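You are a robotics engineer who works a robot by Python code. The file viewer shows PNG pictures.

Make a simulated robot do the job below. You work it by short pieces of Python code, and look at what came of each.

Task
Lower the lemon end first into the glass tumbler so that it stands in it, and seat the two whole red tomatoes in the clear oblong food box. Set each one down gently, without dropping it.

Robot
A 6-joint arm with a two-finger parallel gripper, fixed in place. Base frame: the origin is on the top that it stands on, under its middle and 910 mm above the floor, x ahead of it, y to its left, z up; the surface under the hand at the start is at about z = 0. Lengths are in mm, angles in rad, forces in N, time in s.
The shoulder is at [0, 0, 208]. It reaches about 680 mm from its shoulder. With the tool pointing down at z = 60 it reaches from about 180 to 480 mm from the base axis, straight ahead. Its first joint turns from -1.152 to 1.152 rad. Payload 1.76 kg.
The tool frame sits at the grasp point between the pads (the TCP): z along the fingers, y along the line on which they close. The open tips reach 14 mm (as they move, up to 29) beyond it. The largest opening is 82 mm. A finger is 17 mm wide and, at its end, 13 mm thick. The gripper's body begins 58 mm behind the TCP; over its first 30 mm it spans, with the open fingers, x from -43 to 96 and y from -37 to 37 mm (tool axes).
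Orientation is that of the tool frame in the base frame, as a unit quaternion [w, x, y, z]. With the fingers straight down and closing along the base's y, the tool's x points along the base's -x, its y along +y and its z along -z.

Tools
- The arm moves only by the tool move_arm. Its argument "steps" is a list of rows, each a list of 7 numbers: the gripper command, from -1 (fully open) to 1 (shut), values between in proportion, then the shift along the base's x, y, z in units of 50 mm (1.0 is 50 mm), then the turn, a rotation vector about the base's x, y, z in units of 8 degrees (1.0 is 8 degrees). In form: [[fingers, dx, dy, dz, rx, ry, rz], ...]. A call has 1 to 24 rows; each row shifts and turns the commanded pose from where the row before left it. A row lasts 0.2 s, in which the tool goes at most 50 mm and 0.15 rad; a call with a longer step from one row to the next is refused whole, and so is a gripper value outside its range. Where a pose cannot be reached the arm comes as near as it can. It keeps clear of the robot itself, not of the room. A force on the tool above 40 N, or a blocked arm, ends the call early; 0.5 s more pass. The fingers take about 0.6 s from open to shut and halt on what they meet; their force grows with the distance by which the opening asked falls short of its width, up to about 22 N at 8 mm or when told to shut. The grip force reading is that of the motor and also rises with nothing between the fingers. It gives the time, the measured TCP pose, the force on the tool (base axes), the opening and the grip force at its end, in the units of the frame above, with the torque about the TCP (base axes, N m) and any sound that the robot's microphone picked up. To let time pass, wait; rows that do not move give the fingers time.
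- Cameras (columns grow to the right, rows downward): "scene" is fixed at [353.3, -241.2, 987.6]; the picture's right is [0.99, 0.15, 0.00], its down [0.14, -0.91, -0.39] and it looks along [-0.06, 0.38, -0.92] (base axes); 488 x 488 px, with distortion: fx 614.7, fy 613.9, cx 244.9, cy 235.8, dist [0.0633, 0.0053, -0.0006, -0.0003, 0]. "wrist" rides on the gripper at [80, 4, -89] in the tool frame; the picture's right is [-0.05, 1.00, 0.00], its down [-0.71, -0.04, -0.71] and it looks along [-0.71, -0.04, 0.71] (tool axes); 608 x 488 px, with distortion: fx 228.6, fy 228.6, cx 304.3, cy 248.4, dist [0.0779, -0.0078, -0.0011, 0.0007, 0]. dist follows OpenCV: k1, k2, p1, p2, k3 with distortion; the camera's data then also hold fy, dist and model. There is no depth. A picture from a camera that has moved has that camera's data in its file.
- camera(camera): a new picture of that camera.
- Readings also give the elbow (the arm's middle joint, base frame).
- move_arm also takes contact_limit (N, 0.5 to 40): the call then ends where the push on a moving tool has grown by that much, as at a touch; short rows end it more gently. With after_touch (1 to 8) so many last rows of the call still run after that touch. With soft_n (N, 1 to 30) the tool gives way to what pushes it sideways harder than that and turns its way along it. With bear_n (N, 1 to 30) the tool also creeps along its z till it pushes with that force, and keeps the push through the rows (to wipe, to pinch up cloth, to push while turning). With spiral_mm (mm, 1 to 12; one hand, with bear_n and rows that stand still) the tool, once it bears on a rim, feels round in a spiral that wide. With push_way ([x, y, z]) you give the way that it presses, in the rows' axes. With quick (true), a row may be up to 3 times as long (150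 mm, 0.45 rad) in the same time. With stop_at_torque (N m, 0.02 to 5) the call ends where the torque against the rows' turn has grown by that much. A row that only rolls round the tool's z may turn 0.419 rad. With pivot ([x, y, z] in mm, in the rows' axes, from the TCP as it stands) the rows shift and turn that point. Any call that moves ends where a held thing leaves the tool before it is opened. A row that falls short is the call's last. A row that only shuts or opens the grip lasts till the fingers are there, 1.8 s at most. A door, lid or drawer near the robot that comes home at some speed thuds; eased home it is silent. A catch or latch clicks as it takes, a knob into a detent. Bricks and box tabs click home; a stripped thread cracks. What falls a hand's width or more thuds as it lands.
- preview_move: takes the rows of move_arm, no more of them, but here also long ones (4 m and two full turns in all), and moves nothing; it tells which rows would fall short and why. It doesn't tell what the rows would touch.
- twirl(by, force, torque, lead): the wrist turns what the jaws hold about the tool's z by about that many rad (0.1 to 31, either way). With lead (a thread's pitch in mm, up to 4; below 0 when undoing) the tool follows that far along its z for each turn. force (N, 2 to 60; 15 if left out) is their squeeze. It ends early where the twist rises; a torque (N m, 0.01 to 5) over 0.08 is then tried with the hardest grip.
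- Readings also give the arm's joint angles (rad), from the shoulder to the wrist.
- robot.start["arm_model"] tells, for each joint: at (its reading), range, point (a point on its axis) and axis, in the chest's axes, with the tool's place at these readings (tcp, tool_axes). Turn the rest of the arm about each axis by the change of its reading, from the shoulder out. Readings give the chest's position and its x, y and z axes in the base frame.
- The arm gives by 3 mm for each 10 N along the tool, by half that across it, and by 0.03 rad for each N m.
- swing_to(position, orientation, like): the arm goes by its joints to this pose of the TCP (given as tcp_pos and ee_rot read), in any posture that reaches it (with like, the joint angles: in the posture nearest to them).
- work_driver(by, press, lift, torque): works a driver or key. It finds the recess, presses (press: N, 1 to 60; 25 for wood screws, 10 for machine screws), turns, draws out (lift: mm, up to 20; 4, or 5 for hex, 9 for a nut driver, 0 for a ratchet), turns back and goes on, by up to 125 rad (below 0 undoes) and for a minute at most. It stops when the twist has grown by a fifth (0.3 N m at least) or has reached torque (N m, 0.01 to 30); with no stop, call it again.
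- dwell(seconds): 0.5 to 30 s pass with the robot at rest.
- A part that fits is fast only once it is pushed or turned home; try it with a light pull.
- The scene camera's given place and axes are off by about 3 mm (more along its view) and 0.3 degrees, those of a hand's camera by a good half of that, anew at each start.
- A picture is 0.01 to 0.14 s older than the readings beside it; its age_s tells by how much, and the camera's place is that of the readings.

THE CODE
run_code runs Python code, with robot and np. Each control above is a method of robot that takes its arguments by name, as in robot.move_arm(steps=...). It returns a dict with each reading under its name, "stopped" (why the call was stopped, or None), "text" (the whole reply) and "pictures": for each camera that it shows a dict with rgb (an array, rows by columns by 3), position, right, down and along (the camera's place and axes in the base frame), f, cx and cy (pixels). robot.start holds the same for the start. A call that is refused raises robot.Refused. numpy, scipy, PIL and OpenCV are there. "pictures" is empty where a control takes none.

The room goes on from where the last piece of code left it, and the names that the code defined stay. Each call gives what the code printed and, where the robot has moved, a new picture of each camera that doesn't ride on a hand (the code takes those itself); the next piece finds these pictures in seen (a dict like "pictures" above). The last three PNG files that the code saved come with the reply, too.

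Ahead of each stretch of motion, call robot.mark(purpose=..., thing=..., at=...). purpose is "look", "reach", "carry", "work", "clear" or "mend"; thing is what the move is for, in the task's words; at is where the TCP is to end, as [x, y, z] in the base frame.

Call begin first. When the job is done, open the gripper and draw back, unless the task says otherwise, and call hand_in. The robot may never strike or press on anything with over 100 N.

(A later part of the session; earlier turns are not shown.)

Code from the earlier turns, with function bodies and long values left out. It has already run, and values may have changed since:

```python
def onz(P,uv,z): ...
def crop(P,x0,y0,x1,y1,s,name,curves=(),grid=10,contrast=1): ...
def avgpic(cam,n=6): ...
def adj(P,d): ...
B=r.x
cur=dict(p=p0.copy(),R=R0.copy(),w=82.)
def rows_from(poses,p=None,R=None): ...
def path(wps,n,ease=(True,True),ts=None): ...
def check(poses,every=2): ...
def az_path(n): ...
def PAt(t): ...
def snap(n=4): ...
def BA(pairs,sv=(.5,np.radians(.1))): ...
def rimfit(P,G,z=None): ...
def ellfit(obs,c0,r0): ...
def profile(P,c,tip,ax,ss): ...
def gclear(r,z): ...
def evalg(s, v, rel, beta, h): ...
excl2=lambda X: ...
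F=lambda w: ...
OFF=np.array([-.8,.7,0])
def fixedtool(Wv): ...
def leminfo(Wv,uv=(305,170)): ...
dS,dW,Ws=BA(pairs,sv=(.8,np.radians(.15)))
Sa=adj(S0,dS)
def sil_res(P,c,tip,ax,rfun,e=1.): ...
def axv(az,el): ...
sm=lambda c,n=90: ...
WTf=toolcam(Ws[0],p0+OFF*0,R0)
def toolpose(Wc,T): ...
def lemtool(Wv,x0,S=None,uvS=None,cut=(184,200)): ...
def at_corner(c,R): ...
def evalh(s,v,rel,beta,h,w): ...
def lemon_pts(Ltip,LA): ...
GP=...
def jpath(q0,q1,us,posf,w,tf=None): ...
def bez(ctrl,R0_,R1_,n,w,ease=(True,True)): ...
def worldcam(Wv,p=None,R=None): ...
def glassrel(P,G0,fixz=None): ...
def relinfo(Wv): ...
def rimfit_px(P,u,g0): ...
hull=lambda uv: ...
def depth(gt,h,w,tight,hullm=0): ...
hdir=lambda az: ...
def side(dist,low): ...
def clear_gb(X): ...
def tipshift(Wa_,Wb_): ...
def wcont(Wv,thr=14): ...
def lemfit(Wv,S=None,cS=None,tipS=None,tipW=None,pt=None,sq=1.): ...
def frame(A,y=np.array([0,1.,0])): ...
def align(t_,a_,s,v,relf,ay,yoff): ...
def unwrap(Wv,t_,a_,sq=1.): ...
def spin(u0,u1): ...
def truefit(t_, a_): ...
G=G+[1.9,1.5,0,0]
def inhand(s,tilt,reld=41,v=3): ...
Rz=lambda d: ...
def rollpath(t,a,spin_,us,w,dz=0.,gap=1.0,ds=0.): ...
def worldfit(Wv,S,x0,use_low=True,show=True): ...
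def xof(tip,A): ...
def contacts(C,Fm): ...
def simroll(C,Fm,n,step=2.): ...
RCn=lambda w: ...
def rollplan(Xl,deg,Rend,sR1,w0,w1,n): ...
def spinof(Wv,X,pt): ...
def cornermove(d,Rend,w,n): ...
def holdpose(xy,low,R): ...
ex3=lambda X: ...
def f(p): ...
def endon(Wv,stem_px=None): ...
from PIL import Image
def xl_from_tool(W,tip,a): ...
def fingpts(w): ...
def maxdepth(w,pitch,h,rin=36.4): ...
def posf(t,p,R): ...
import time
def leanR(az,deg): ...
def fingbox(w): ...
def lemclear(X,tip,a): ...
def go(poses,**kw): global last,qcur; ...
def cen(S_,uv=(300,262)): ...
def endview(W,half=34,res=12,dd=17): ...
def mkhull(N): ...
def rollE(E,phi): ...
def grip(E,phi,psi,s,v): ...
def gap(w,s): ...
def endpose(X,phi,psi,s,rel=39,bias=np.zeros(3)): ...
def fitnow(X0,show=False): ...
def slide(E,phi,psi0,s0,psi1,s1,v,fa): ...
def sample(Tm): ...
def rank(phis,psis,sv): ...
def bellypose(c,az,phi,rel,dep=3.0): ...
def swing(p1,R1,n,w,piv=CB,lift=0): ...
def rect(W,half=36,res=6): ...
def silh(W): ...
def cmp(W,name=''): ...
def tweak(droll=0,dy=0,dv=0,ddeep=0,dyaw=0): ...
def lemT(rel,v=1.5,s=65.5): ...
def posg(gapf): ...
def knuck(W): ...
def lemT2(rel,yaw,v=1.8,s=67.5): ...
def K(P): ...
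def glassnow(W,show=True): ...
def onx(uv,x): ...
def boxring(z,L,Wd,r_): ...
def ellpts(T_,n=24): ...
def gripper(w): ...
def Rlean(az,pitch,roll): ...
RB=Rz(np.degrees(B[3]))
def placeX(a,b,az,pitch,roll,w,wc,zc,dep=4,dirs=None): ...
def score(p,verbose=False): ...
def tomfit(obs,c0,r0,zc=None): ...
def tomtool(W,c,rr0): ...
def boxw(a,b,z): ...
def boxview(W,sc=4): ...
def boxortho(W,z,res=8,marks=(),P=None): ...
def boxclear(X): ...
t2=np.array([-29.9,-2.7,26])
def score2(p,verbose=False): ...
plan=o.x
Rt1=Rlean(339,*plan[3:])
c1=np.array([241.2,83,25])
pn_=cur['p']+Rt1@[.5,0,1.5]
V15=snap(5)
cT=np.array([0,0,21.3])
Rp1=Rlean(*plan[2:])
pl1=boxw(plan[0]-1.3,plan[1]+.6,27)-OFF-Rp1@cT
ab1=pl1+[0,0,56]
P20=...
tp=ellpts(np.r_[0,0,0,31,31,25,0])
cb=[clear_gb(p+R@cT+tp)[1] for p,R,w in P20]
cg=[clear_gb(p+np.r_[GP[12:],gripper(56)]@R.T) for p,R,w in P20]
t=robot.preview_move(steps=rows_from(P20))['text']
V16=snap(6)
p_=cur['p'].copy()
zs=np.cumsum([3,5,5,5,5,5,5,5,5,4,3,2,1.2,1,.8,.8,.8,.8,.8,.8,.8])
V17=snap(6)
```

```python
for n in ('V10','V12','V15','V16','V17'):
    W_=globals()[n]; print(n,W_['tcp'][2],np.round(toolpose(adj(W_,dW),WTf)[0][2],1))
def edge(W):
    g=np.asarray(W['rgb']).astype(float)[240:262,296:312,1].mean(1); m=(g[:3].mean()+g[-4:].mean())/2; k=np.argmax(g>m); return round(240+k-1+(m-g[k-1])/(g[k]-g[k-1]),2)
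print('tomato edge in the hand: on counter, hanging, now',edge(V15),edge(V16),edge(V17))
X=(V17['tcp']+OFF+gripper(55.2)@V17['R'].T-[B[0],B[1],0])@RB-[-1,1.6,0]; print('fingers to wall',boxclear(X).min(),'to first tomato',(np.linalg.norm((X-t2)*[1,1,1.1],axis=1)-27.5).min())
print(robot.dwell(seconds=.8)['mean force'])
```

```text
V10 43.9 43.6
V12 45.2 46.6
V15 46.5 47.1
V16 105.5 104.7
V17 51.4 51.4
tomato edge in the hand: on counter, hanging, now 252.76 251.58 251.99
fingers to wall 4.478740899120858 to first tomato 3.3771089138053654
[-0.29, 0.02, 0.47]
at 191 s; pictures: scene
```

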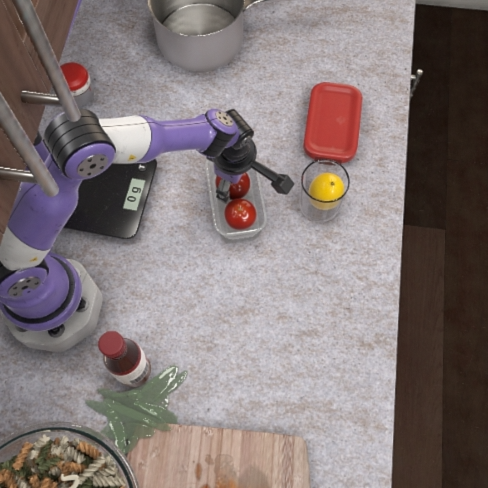

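```python
p_=cur['p'].copy(); pend=p_+[-8,-30,135]
robot.mark(purpose="clear",thing="tomato",at=[float(x) for x in pend])
r=go([(p_,Rp1,61.5)]); time.sleep(.8); V18=snap(4)
P21=path([(p_+[0,0,22],Rp1,61.5),(p_+[0,0,56],Rp1,61.5),(pend,Rp1,82)],12,ts=np.array([0,.27,.55,1])); check(P21,3); print([(round(p[2]),round(w)) for p,R,w in P21]); print(robot.preview_move(steps=rows_from(P21))['text'])
```

```text
time_s: 191.9
tcp_pos: [255.9, 253.9, 51.4]
contact_force: [0.0, -0.2, -0.3]
mean force: [-0.07, -0.02, 0.3]
moment: [0.01, 0.0, -0.01]
grip_width: 61.1
gripper_force: 0.0
joint angles: [-0.686, 0.579, 0.0, 1.7, -0.185, 0.812, -1.97]
err [-1.   0.2  0. ] [ 0.03 -0.08 -0.18]
max step 21.30848484666469 9.740157489281158e-18
0 [257. 254.  53.] [-0.68  0.58  1.7  -0.19  0.82 -1.97] 0.0 [[113, 93, 388], [243, 198, 279], [266, 230, 246]] cam [351. 212. 124.]
3 [257. 254.  74.] [-0.68  0.53  1.68 -0.2   0.88 -1.96] 0.0 [[107, 87, 395], [241, 196, 297], [266, 230, 267]] cam [351. 212. 145.]
6 [257. 253. 116.] [-0.68  0.44  1.63 -0.24  1.02 -1.91] 0.0 [[95, 76, 406], [240, 192, 333], [266, 229, 309]] cam [351. 211. 187.]
9 [251. 232. 169.] [-0.62  0.3   1.61 -0.34  1.18 -1.85] 0.0 [[75, 54, 421], [234, 168, 378], [261, 209, 362]] cam [345. 191. 240.]
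11 [249. 224. 186.] [-0.6   0.26  1.59 -0.4   1.23 -1.82] 0.0 [[69, 47, 425], [232, 158, 393], [258, 200, 379]] cam [343. 182. 257.]
[(53, 62), (57, 62), (64, 62), (74, 62), (86, 62), (100, 62), (116, 64), (134, 69), (154, 74), (169, 78), (181, 81), (186, 82)]
every row is in reach
at 192 s; pictures: scene, w.png
```

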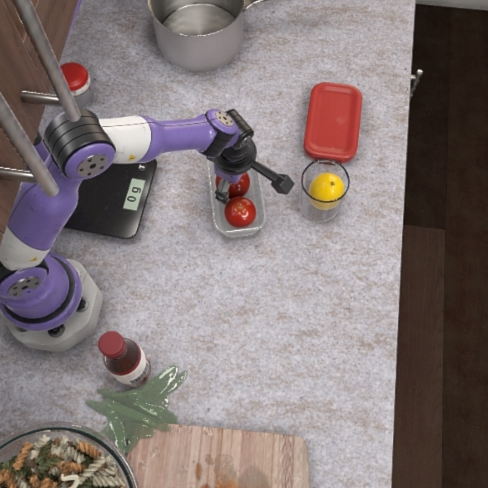

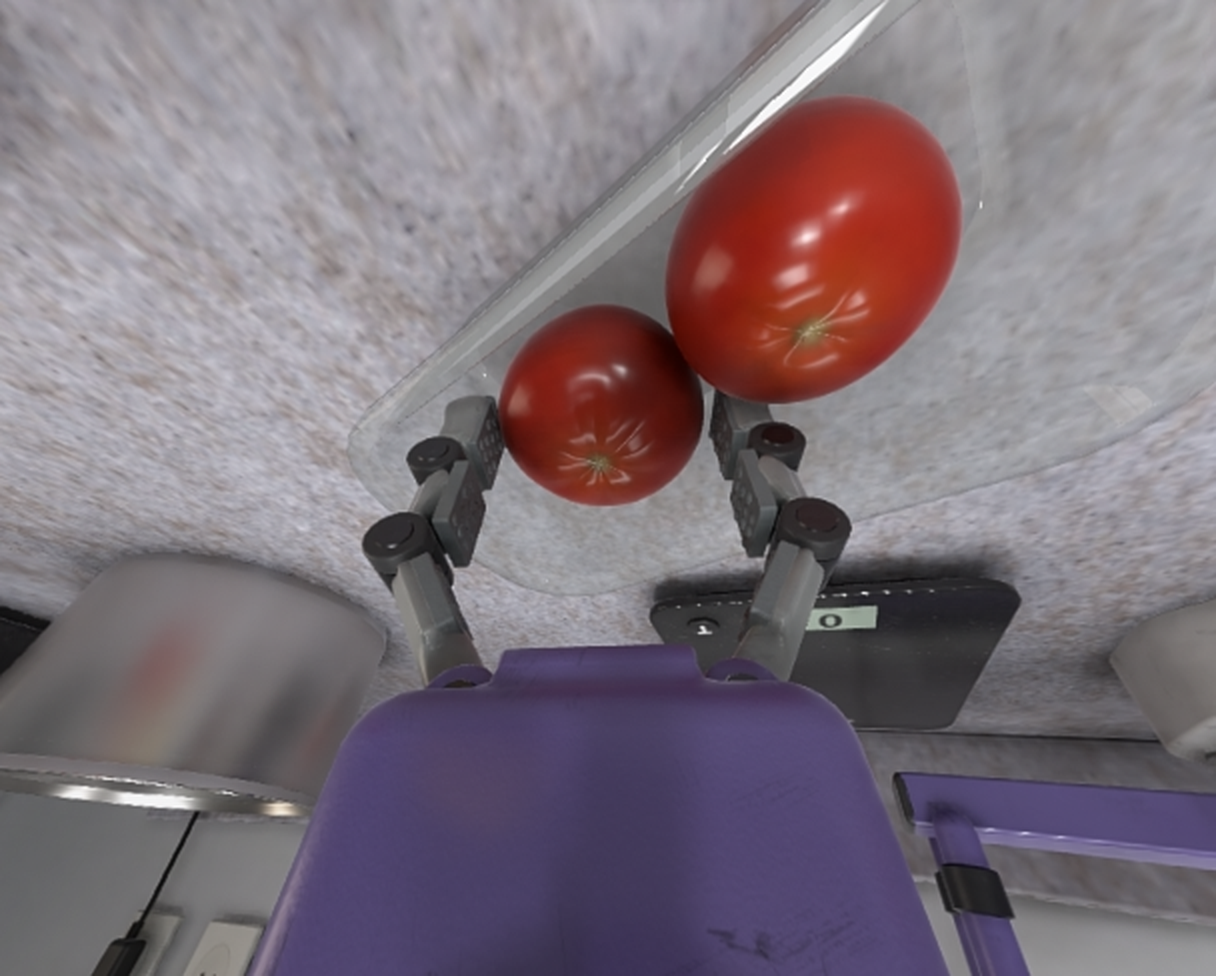

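```python
r=go([(p_+[0,0,z],Rp1,61.5) for z in (1.5,4,8,13,18,23)],contact_limit=3); V19=snap(3)
if not r['stopped'] and r['contact_force'][2]>-1.5:
    P21=path([(p_+[0,0,58],Rp1,61.5),(pend+[0,20,0],Rp1,82)],9,ts=np.array([0,.4,1])); r=go(P21)
time.sleep(1); V20=snap(5); Sf_=dict(Sa,rgb=avgpic('scene')['rgb'])
Image.fromarray(crop(Sf_,185,125,375,255,7,None,grid=0)).save('b.png')
```

```text
time_s: 193.6
tcp_pos: [257.4, 253.2, 75.0]
contact_force: [-0.6, 0.0, 0.2]
moment: [-0.03, 0.02, 0.03]
grip_width: 61.1
gripper_force: 0.1
joint angles: [-0.682, 0.525, 0.0, 1.681, -0.201, 0.883, -1.953]
err [ 0.5 -0.5  0.6] [ 0.02 -0.07 -0.3 ]
time_s: 195.6
tcp_pos: [248.2, 244.9, 187.1]
contact_force: [-0.1, 0.7, 0.1]
moment: [0.01, 0.0, 0.02]
grip_width: 81.1
gripper_force: 0.1
joint angles: [-0.654, 0.314, 0.0, 1.52, -0.377, 1.244, -1.778]
err [-0.7  1.2  0.7] [-0.25 -0.38 -0.08]
at 196 s; pictures: scene, w.png, b.png
```

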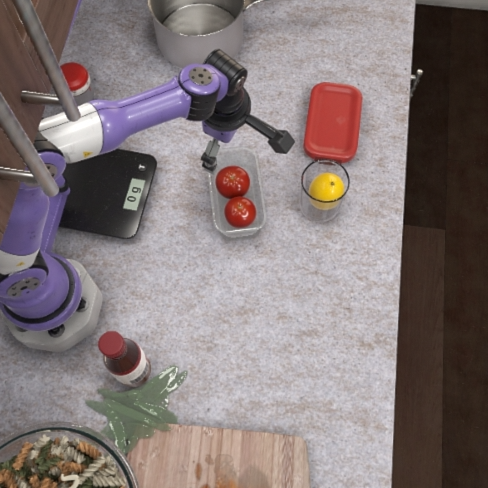

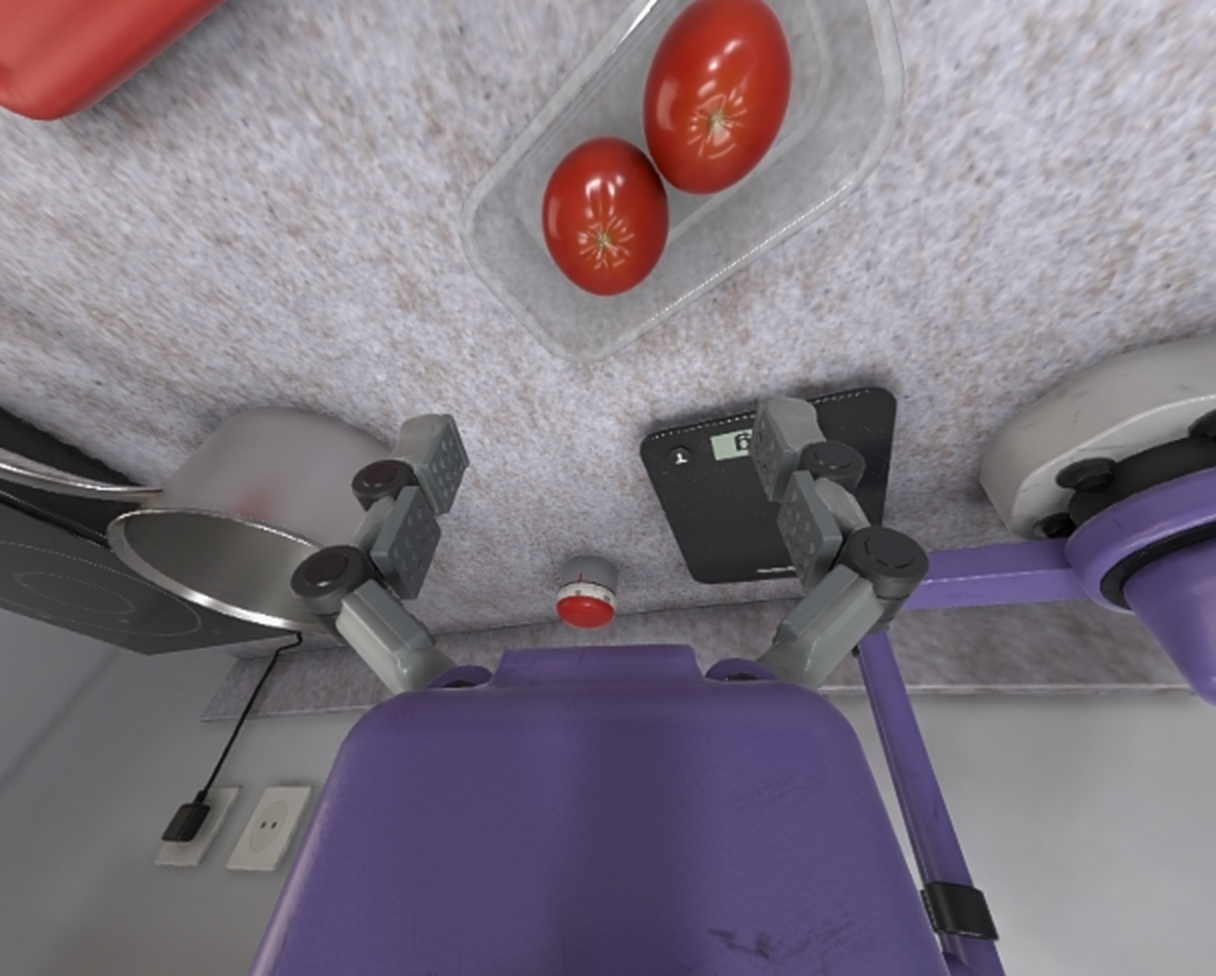

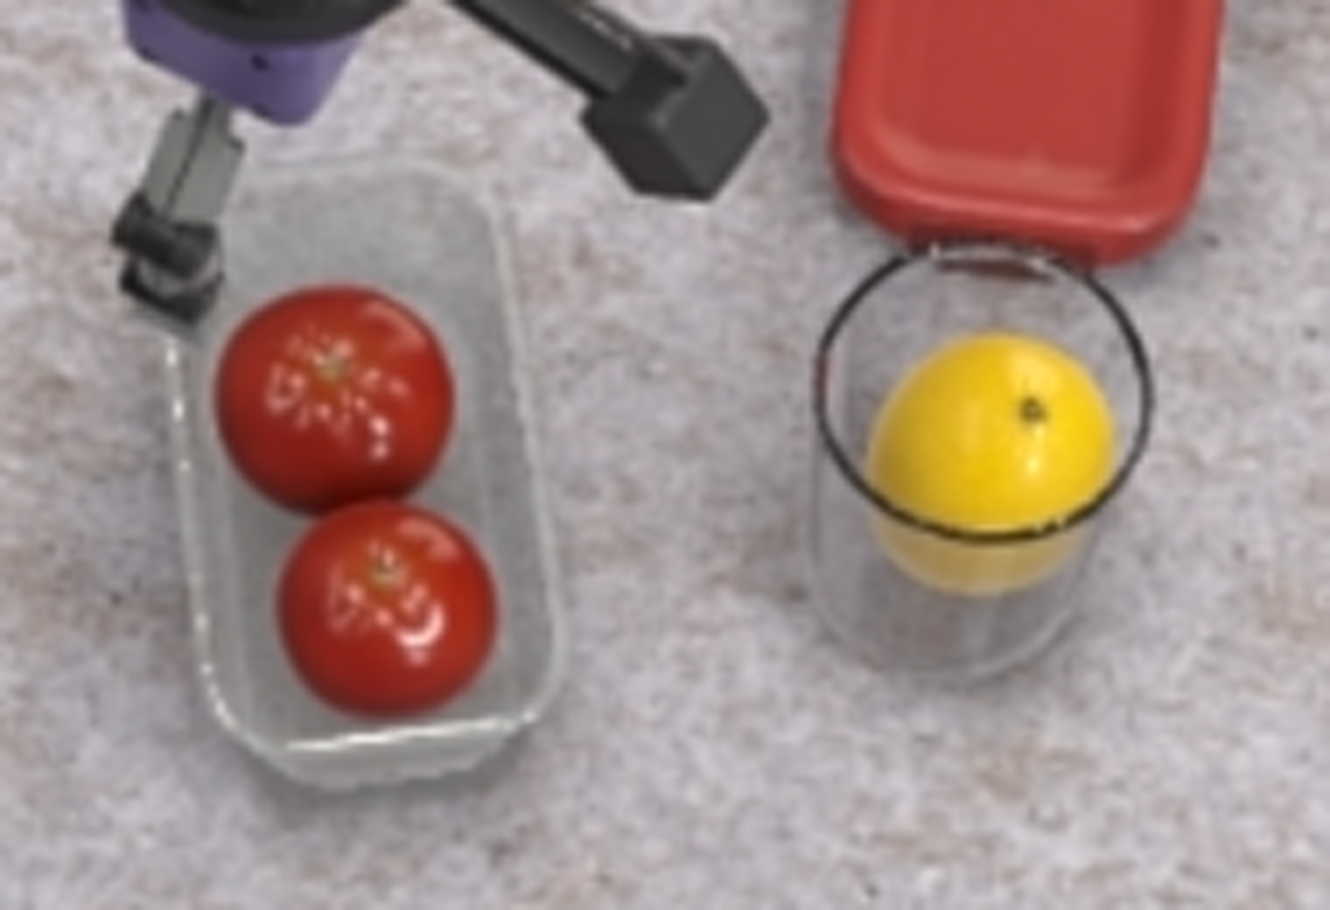

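```python
st=onz(Sf_,[[185+1032/7-.5,125+410/7-.5]],98.5)[0]; ce=onz(Sf_,[[185+990/7-.5,125+464/7-.5]],60)[0]; print(st,ce,'lean',np.degrees(np.arctan2(np.linalg.norm((st-ce)[:2]),38.5)))
print('glass',glassrel(Sf_,G,90.3)[0])
Image.fromarray(np.hstack([np.asarray(robot.start['pictures']['scene']['rgb']).astype(np.uint8),np.asarray(Sf_['rgb']).astype(np.uint8)])).resize((1756,878),Image.LANCZOS).save('b.png')
```

```text
[421.84094497 242.9459166   98.5       ] [416.2895235  248.08451265  60.        ] lean 11.116075819048262
glass [410.75593047 250.63611269  90.30000114  38.43843897]
at 196 s; pictures: b.png
```

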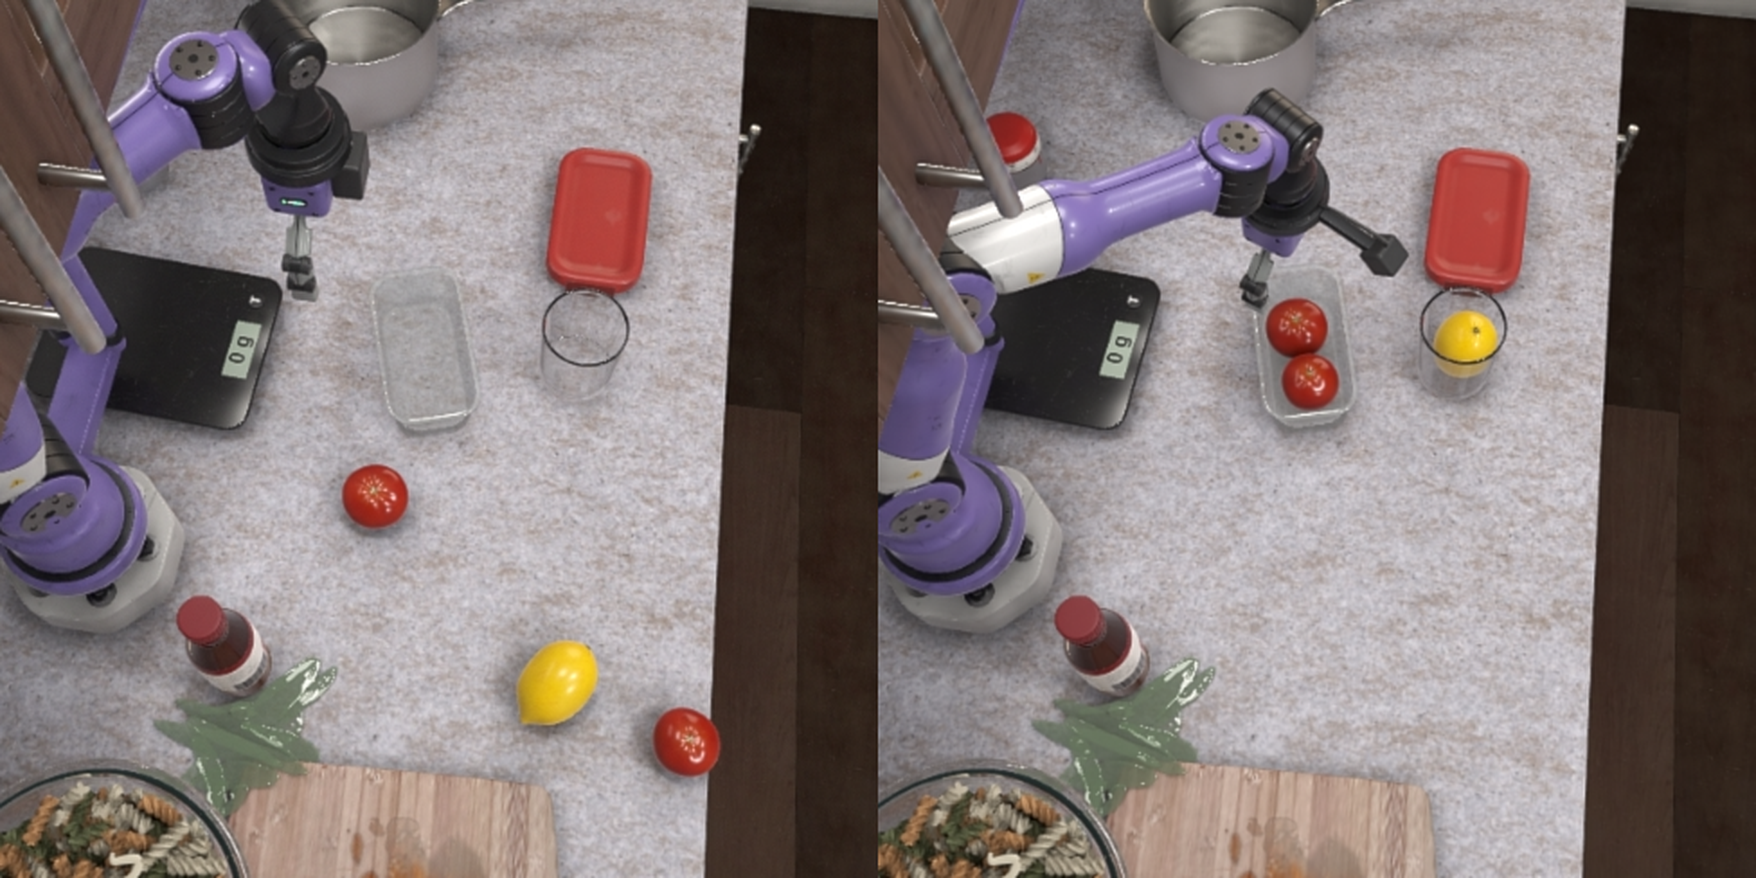

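Request:
hand_in()

```text
Handed in.
```

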